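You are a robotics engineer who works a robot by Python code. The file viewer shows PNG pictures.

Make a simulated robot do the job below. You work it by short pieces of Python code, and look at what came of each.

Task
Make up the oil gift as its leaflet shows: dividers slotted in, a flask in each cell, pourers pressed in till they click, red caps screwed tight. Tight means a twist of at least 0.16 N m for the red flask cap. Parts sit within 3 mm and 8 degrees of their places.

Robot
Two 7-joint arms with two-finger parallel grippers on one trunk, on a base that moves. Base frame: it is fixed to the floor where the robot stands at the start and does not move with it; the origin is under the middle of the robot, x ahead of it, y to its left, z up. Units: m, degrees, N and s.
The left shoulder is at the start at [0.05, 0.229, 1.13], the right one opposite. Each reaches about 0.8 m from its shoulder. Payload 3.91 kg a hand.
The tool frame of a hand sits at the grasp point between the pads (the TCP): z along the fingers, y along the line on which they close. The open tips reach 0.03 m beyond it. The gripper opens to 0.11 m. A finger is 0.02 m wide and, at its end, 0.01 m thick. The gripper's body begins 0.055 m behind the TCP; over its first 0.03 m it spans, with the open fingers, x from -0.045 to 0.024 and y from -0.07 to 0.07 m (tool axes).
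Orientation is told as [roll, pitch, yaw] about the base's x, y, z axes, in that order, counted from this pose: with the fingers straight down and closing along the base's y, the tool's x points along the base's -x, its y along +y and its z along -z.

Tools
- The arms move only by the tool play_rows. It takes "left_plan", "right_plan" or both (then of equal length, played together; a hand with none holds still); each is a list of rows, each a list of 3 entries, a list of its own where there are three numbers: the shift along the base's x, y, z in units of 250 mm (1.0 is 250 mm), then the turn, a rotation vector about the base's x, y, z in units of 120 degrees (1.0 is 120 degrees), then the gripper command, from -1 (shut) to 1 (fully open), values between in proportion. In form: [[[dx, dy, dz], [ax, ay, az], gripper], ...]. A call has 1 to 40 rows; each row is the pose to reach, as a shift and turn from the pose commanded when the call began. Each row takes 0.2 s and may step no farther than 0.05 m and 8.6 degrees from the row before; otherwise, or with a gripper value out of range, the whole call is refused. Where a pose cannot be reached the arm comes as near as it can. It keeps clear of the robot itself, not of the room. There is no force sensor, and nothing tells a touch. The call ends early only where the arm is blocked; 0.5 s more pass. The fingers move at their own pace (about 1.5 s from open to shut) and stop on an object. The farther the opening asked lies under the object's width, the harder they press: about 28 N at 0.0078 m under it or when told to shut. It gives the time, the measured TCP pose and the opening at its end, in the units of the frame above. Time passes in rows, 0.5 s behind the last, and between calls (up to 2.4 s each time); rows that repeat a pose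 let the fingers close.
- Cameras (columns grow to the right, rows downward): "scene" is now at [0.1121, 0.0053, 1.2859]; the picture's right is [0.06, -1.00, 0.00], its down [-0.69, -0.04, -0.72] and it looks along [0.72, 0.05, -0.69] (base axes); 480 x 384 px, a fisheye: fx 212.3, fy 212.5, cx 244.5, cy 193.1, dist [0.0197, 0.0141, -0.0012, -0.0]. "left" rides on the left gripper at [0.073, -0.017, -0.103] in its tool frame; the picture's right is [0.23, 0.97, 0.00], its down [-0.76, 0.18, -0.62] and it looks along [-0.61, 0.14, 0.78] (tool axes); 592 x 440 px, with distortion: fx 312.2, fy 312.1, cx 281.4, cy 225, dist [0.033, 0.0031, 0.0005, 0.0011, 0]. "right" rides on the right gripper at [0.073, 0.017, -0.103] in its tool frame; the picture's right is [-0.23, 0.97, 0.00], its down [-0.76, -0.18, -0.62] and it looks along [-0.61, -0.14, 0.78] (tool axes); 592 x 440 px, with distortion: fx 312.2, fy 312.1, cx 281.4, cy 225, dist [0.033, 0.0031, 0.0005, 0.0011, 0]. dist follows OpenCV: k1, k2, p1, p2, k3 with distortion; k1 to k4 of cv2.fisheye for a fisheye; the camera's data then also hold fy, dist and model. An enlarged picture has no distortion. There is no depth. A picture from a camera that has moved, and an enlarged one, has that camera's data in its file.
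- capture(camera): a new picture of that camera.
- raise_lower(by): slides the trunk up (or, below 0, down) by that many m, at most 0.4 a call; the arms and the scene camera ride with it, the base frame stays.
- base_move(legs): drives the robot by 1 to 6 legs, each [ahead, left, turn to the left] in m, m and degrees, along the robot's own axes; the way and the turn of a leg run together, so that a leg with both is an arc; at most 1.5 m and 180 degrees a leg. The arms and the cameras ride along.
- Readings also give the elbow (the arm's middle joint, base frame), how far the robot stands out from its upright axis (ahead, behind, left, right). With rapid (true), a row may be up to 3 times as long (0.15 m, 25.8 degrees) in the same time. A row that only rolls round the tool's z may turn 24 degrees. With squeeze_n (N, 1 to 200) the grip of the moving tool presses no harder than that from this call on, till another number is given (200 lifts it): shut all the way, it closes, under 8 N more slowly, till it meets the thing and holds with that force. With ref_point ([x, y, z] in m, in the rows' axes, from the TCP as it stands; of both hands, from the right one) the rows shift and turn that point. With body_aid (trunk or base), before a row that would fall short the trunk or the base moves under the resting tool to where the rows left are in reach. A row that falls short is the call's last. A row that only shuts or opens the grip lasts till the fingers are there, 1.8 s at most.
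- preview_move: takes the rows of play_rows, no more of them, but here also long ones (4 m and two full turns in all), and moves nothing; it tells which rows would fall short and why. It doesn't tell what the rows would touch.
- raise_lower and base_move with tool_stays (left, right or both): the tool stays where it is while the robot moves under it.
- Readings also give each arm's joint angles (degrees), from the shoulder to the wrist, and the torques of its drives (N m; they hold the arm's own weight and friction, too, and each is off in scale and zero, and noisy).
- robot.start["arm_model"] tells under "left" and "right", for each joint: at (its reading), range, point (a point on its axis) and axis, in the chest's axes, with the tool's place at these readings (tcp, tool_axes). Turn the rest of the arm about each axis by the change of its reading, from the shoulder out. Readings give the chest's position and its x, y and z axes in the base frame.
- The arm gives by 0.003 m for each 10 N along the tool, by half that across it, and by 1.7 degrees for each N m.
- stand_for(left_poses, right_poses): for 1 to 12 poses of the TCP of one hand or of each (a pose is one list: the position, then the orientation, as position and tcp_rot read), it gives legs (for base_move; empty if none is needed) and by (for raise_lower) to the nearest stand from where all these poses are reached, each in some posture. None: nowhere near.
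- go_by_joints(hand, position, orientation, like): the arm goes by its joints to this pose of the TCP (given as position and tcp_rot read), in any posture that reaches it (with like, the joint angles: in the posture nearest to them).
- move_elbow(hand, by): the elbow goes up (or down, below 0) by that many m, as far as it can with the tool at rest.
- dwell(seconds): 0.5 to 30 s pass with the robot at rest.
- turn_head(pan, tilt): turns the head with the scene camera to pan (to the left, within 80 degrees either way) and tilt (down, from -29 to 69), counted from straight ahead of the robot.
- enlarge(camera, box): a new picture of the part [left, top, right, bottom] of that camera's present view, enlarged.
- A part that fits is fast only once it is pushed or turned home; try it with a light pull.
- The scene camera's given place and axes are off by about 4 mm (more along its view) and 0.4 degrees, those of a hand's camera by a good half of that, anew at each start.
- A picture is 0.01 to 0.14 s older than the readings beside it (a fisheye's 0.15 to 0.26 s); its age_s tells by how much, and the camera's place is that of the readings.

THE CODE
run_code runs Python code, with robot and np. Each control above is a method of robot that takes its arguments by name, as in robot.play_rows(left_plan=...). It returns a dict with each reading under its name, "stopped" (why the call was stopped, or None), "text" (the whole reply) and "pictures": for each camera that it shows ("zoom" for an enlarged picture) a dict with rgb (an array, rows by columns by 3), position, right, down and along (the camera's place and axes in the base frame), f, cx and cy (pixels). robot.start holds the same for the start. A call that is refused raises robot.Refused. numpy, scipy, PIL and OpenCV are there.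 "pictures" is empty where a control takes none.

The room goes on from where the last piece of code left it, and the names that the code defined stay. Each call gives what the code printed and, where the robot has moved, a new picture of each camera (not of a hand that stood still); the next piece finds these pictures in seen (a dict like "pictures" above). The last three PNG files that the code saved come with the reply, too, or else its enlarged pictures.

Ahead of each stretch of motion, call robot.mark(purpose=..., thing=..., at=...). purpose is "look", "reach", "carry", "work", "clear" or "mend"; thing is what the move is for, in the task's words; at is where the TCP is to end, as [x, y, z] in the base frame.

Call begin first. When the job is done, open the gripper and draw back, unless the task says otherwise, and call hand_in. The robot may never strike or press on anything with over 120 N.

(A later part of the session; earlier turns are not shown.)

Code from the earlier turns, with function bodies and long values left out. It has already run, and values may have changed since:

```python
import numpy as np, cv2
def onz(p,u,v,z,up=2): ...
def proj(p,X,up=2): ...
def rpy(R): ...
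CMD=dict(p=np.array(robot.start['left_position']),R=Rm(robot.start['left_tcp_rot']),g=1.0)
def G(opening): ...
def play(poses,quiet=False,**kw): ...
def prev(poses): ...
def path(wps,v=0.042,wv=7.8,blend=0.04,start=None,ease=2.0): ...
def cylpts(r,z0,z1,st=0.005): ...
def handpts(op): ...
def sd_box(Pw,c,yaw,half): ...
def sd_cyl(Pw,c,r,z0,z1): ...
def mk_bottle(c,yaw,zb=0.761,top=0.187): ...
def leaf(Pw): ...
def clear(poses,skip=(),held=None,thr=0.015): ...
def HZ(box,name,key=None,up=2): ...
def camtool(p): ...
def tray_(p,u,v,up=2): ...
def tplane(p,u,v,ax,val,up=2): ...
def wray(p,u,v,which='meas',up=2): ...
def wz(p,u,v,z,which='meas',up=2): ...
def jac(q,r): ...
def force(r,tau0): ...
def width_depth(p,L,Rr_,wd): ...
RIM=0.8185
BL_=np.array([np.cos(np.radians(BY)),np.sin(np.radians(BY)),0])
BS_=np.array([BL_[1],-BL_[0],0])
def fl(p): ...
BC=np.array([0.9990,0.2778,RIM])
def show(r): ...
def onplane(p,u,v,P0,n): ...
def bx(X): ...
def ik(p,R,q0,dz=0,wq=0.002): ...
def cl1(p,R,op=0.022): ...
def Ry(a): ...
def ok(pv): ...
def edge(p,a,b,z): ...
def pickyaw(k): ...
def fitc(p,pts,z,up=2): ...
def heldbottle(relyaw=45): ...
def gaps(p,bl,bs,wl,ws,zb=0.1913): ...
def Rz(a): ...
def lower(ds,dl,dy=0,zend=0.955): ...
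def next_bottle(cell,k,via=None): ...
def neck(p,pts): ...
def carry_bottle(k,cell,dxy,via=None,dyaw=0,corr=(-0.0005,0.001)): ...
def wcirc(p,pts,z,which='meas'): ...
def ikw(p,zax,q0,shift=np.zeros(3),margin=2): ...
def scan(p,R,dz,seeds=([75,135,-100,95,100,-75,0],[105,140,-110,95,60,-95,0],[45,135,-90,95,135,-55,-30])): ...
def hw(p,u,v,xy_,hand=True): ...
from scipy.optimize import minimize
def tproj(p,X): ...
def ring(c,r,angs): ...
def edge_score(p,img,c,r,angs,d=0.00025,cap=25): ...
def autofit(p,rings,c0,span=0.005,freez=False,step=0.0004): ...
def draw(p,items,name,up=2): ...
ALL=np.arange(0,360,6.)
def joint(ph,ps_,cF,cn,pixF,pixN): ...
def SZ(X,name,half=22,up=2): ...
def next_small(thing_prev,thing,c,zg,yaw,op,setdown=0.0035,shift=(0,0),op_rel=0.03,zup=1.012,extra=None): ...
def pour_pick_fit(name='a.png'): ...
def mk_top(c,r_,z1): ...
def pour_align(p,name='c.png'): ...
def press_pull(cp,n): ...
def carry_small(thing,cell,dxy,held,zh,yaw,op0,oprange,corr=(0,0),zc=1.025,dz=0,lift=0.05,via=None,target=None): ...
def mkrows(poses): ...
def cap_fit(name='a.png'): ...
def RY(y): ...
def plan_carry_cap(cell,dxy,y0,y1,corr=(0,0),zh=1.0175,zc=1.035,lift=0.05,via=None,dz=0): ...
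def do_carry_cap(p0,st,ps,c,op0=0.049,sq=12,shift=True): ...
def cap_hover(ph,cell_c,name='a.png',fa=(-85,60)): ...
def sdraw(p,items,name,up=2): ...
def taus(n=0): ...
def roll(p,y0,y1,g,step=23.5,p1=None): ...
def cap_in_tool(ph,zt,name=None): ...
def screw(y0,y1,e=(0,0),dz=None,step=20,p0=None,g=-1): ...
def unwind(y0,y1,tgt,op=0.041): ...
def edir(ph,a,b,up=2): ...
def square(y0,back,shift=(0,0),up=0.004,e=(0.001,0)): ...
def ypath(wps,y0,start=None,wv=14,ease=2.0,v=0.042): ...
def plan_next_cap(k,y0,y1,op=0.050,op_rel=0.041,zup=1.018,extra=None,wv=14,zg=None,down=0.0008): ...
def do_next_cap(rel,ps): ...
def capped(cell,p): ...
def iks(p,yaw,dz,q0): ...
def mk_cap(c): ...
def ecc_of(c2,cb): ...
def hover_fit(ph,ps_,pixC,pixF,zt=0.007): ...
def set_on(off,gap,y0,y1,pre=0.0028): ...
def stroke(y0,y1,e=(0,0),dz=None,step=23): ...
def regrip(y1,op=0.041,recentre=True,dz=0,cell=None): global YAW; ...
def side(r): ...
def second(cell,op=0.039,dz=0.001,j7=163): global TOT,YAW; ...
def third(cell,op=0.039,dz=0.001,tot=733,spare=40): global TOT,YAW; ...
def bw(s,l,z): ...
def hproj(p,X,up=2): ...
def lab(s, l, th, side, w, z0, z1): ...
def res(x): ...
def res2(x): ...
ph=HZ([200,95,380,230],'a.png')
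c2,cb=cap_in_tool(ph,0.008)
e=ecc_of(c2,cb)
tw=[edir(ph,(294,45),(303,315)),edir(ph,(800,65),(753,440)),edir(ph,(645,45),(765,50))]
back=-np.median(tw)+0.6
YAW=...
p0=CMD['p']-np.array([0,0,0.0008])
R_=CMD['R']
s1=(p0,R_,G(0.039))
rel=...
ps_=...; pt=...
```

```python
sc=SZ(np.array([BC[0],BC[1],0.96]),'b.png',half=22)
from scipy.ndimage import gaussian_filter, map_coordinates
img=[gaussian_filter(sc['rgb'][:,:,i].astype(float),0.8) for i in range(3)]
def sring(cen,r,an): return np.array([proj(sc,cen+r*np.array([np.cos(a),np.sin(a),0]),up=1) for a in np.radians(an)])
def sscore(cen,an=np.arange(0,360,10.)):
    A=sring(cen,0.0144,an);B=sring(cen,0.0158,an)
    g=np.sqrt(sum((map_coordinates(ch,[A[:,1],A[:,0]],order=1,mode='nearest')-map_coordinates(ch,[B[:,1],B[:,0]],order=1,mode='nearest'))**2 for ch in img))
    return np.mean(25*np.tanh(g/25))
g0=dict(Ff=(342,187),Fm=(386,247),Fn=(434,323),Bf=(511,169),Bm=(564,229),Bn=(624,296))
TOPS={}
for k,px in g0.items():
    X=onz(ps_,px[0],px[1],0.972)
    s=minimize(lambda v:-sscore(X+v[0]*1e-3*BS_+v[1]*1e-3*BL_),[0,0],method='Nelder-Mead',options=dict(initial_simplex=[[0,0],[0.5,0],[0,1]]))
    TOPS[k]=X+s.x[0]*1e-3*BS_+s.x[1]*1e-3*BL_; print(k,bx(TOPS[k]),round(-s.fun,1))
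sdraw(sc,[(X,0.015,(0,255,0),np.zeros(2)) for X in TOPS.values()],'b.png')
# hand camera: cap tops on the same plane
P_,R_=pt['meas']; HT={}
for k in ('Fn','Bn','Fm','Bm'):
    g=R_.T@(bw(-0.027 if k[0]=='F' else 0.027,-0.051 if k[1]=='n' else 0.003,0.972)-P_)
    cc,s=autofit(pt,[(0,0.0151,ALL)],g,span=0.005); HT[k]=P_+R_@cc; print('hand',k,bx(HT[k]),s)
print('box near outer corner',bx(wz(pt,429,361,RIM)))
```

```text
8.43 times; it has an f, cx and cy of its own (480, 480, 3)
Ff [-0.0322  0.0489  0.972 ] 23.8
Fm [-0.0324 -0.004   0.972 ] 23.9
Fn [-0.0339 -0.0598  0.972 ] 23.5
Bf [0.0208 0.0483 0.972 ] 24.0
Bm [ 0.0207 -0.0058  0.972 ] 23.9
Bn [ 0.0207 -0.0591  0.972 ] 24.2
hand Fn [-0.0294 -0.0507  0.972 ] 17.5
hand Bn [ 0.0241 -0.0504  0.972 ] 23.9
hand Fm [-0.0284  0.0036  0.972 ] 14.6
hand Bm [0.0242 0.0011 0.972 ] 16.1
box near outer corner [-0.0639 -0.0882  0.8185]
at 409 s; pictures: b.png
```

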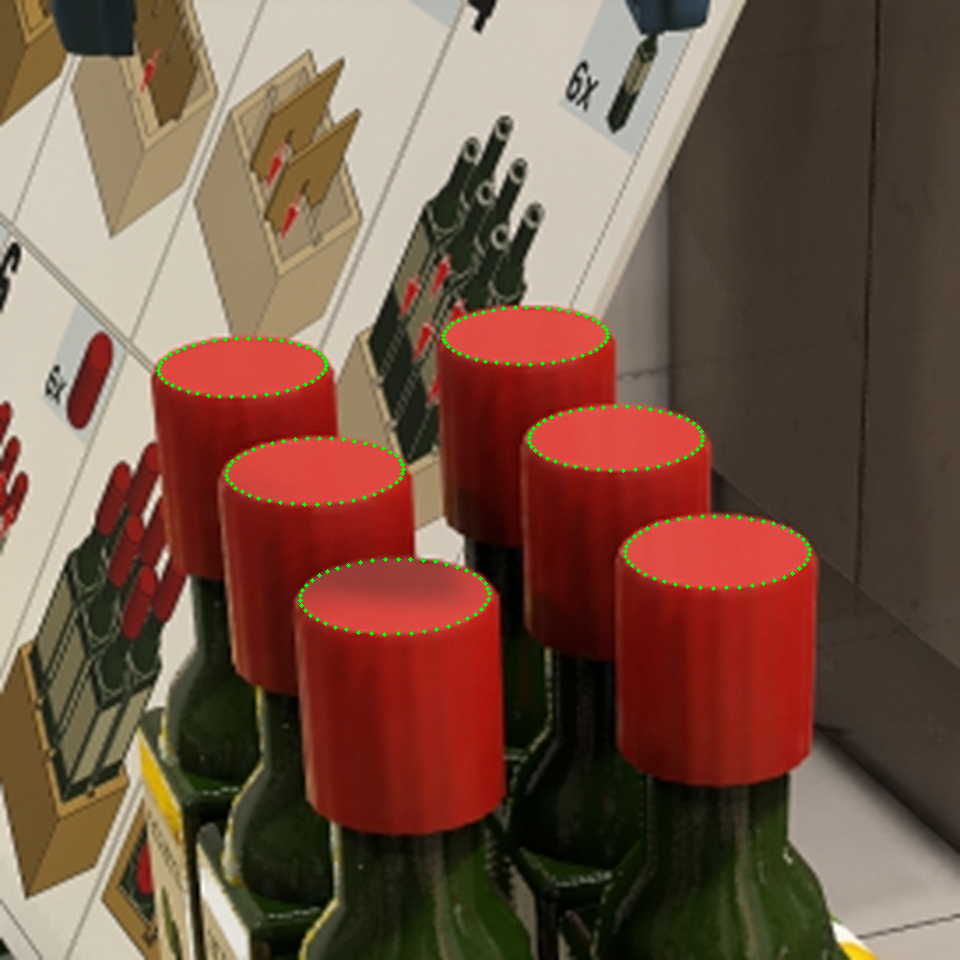

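```python
sF=SZ(np.r_[BC[:2]-0.075*BL_[:2],0.85],'b.png',half=26)
sD=SZ(np.r_[BC[:2]-0.04*BL_[:2]-0.035*BS_[:2],0.82],'a.png',half=16)
```

```text
8.43 times; it has an f, cx and cy of its own (480, 480, 3)
8.43 times; it has an f, cx and cy of its own (480, 480, 3)
at 409 s; pictures: b.png, a.png
```

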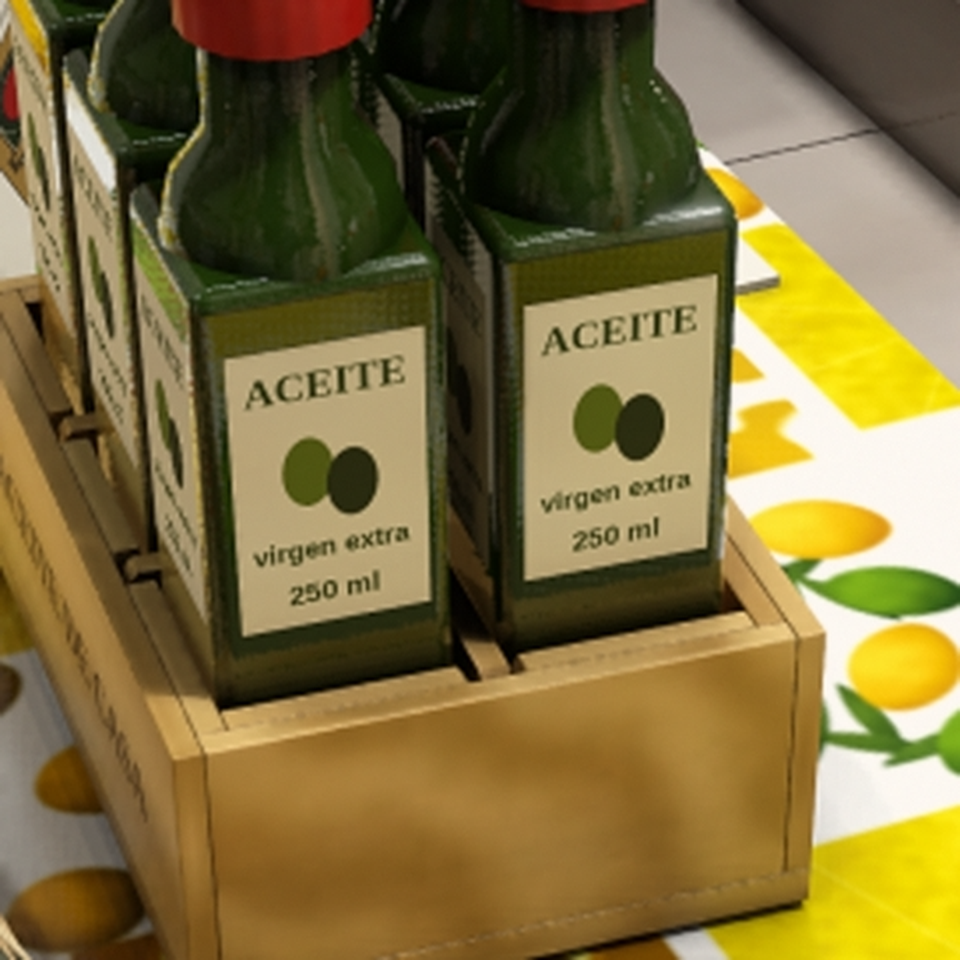

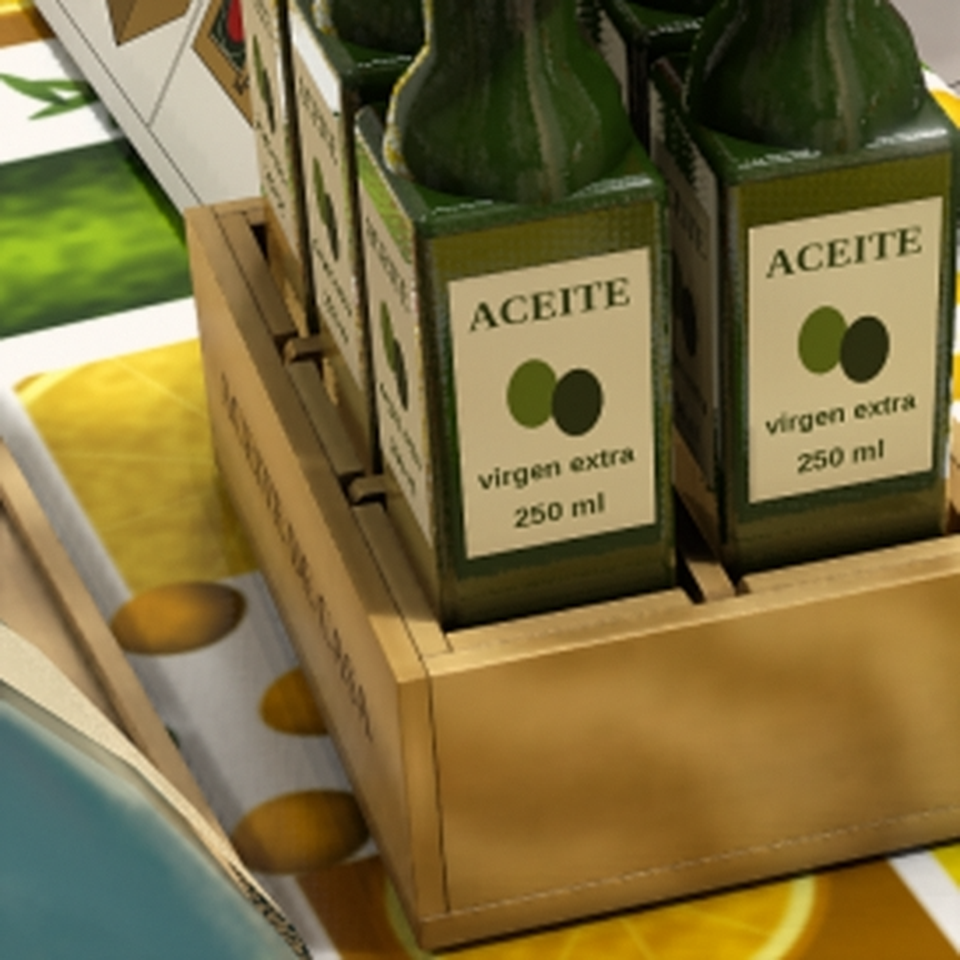

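```python
tg=bw(-0.15,-0.13,1.06)
ps=path([(tg,RY(YAW+25),1.0)])
clear(ps,thr=0.03)
if ok(prev(ps)):
    robot.mark(purpose='clear',thing='oil gift',at=fl(tg)); r=play(ps,squeeze_n=200)
    ps_=SZ(np.array([BC[0],BC[1],0.87]),'b.png',half=50)
```

```text
rows 6 clearance ok
every row is in reach
t 411.5 stop None | p [0.8894 0.112  1.0597] uw [ 0.873  -0.2035] rot [0.0, -0.1, -60.0] open 0.1079
   err mm [ 0.3 -0.5 -0.3] q [43.8, 131.9, -34.7, 104.6, 122.7, -97.7, -99.3] tau [-1.29, 7.44, 4.68, -2.88, 0.07, -0.1, -0.03] elbow [0.6741, -0.0871, 1.1981] chest [0.9637, -0.4604, 1.0436] [0.8756, 0.483, -0.0001] [-0.263, 0.24]
4.19 times; it has an f, cx and cy of its own (480, 480, 3)
at 412 s; pictures: scene, left, b.png
```

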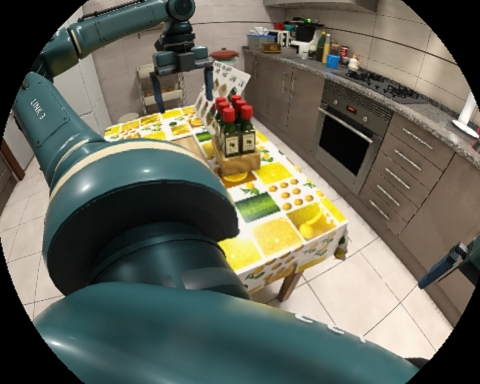

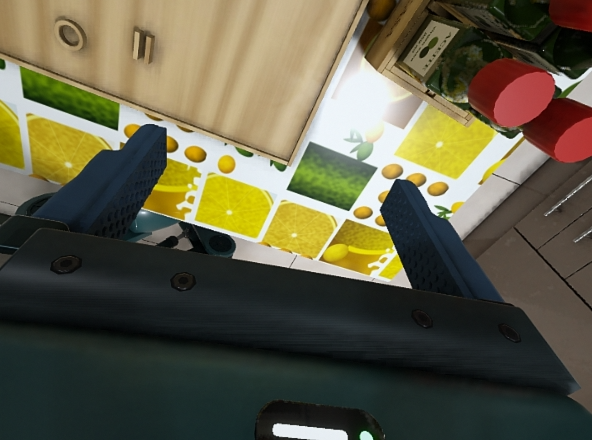

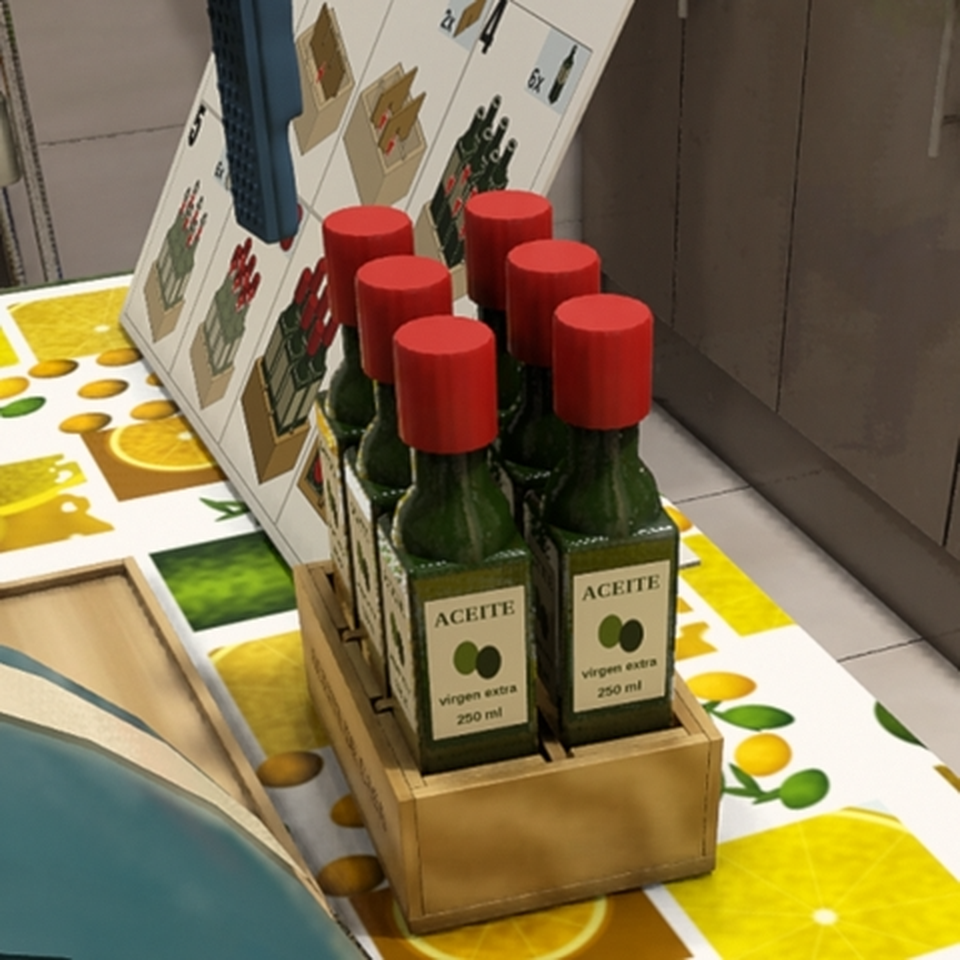

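Request:
hand_in()

```text
Handed in.
```

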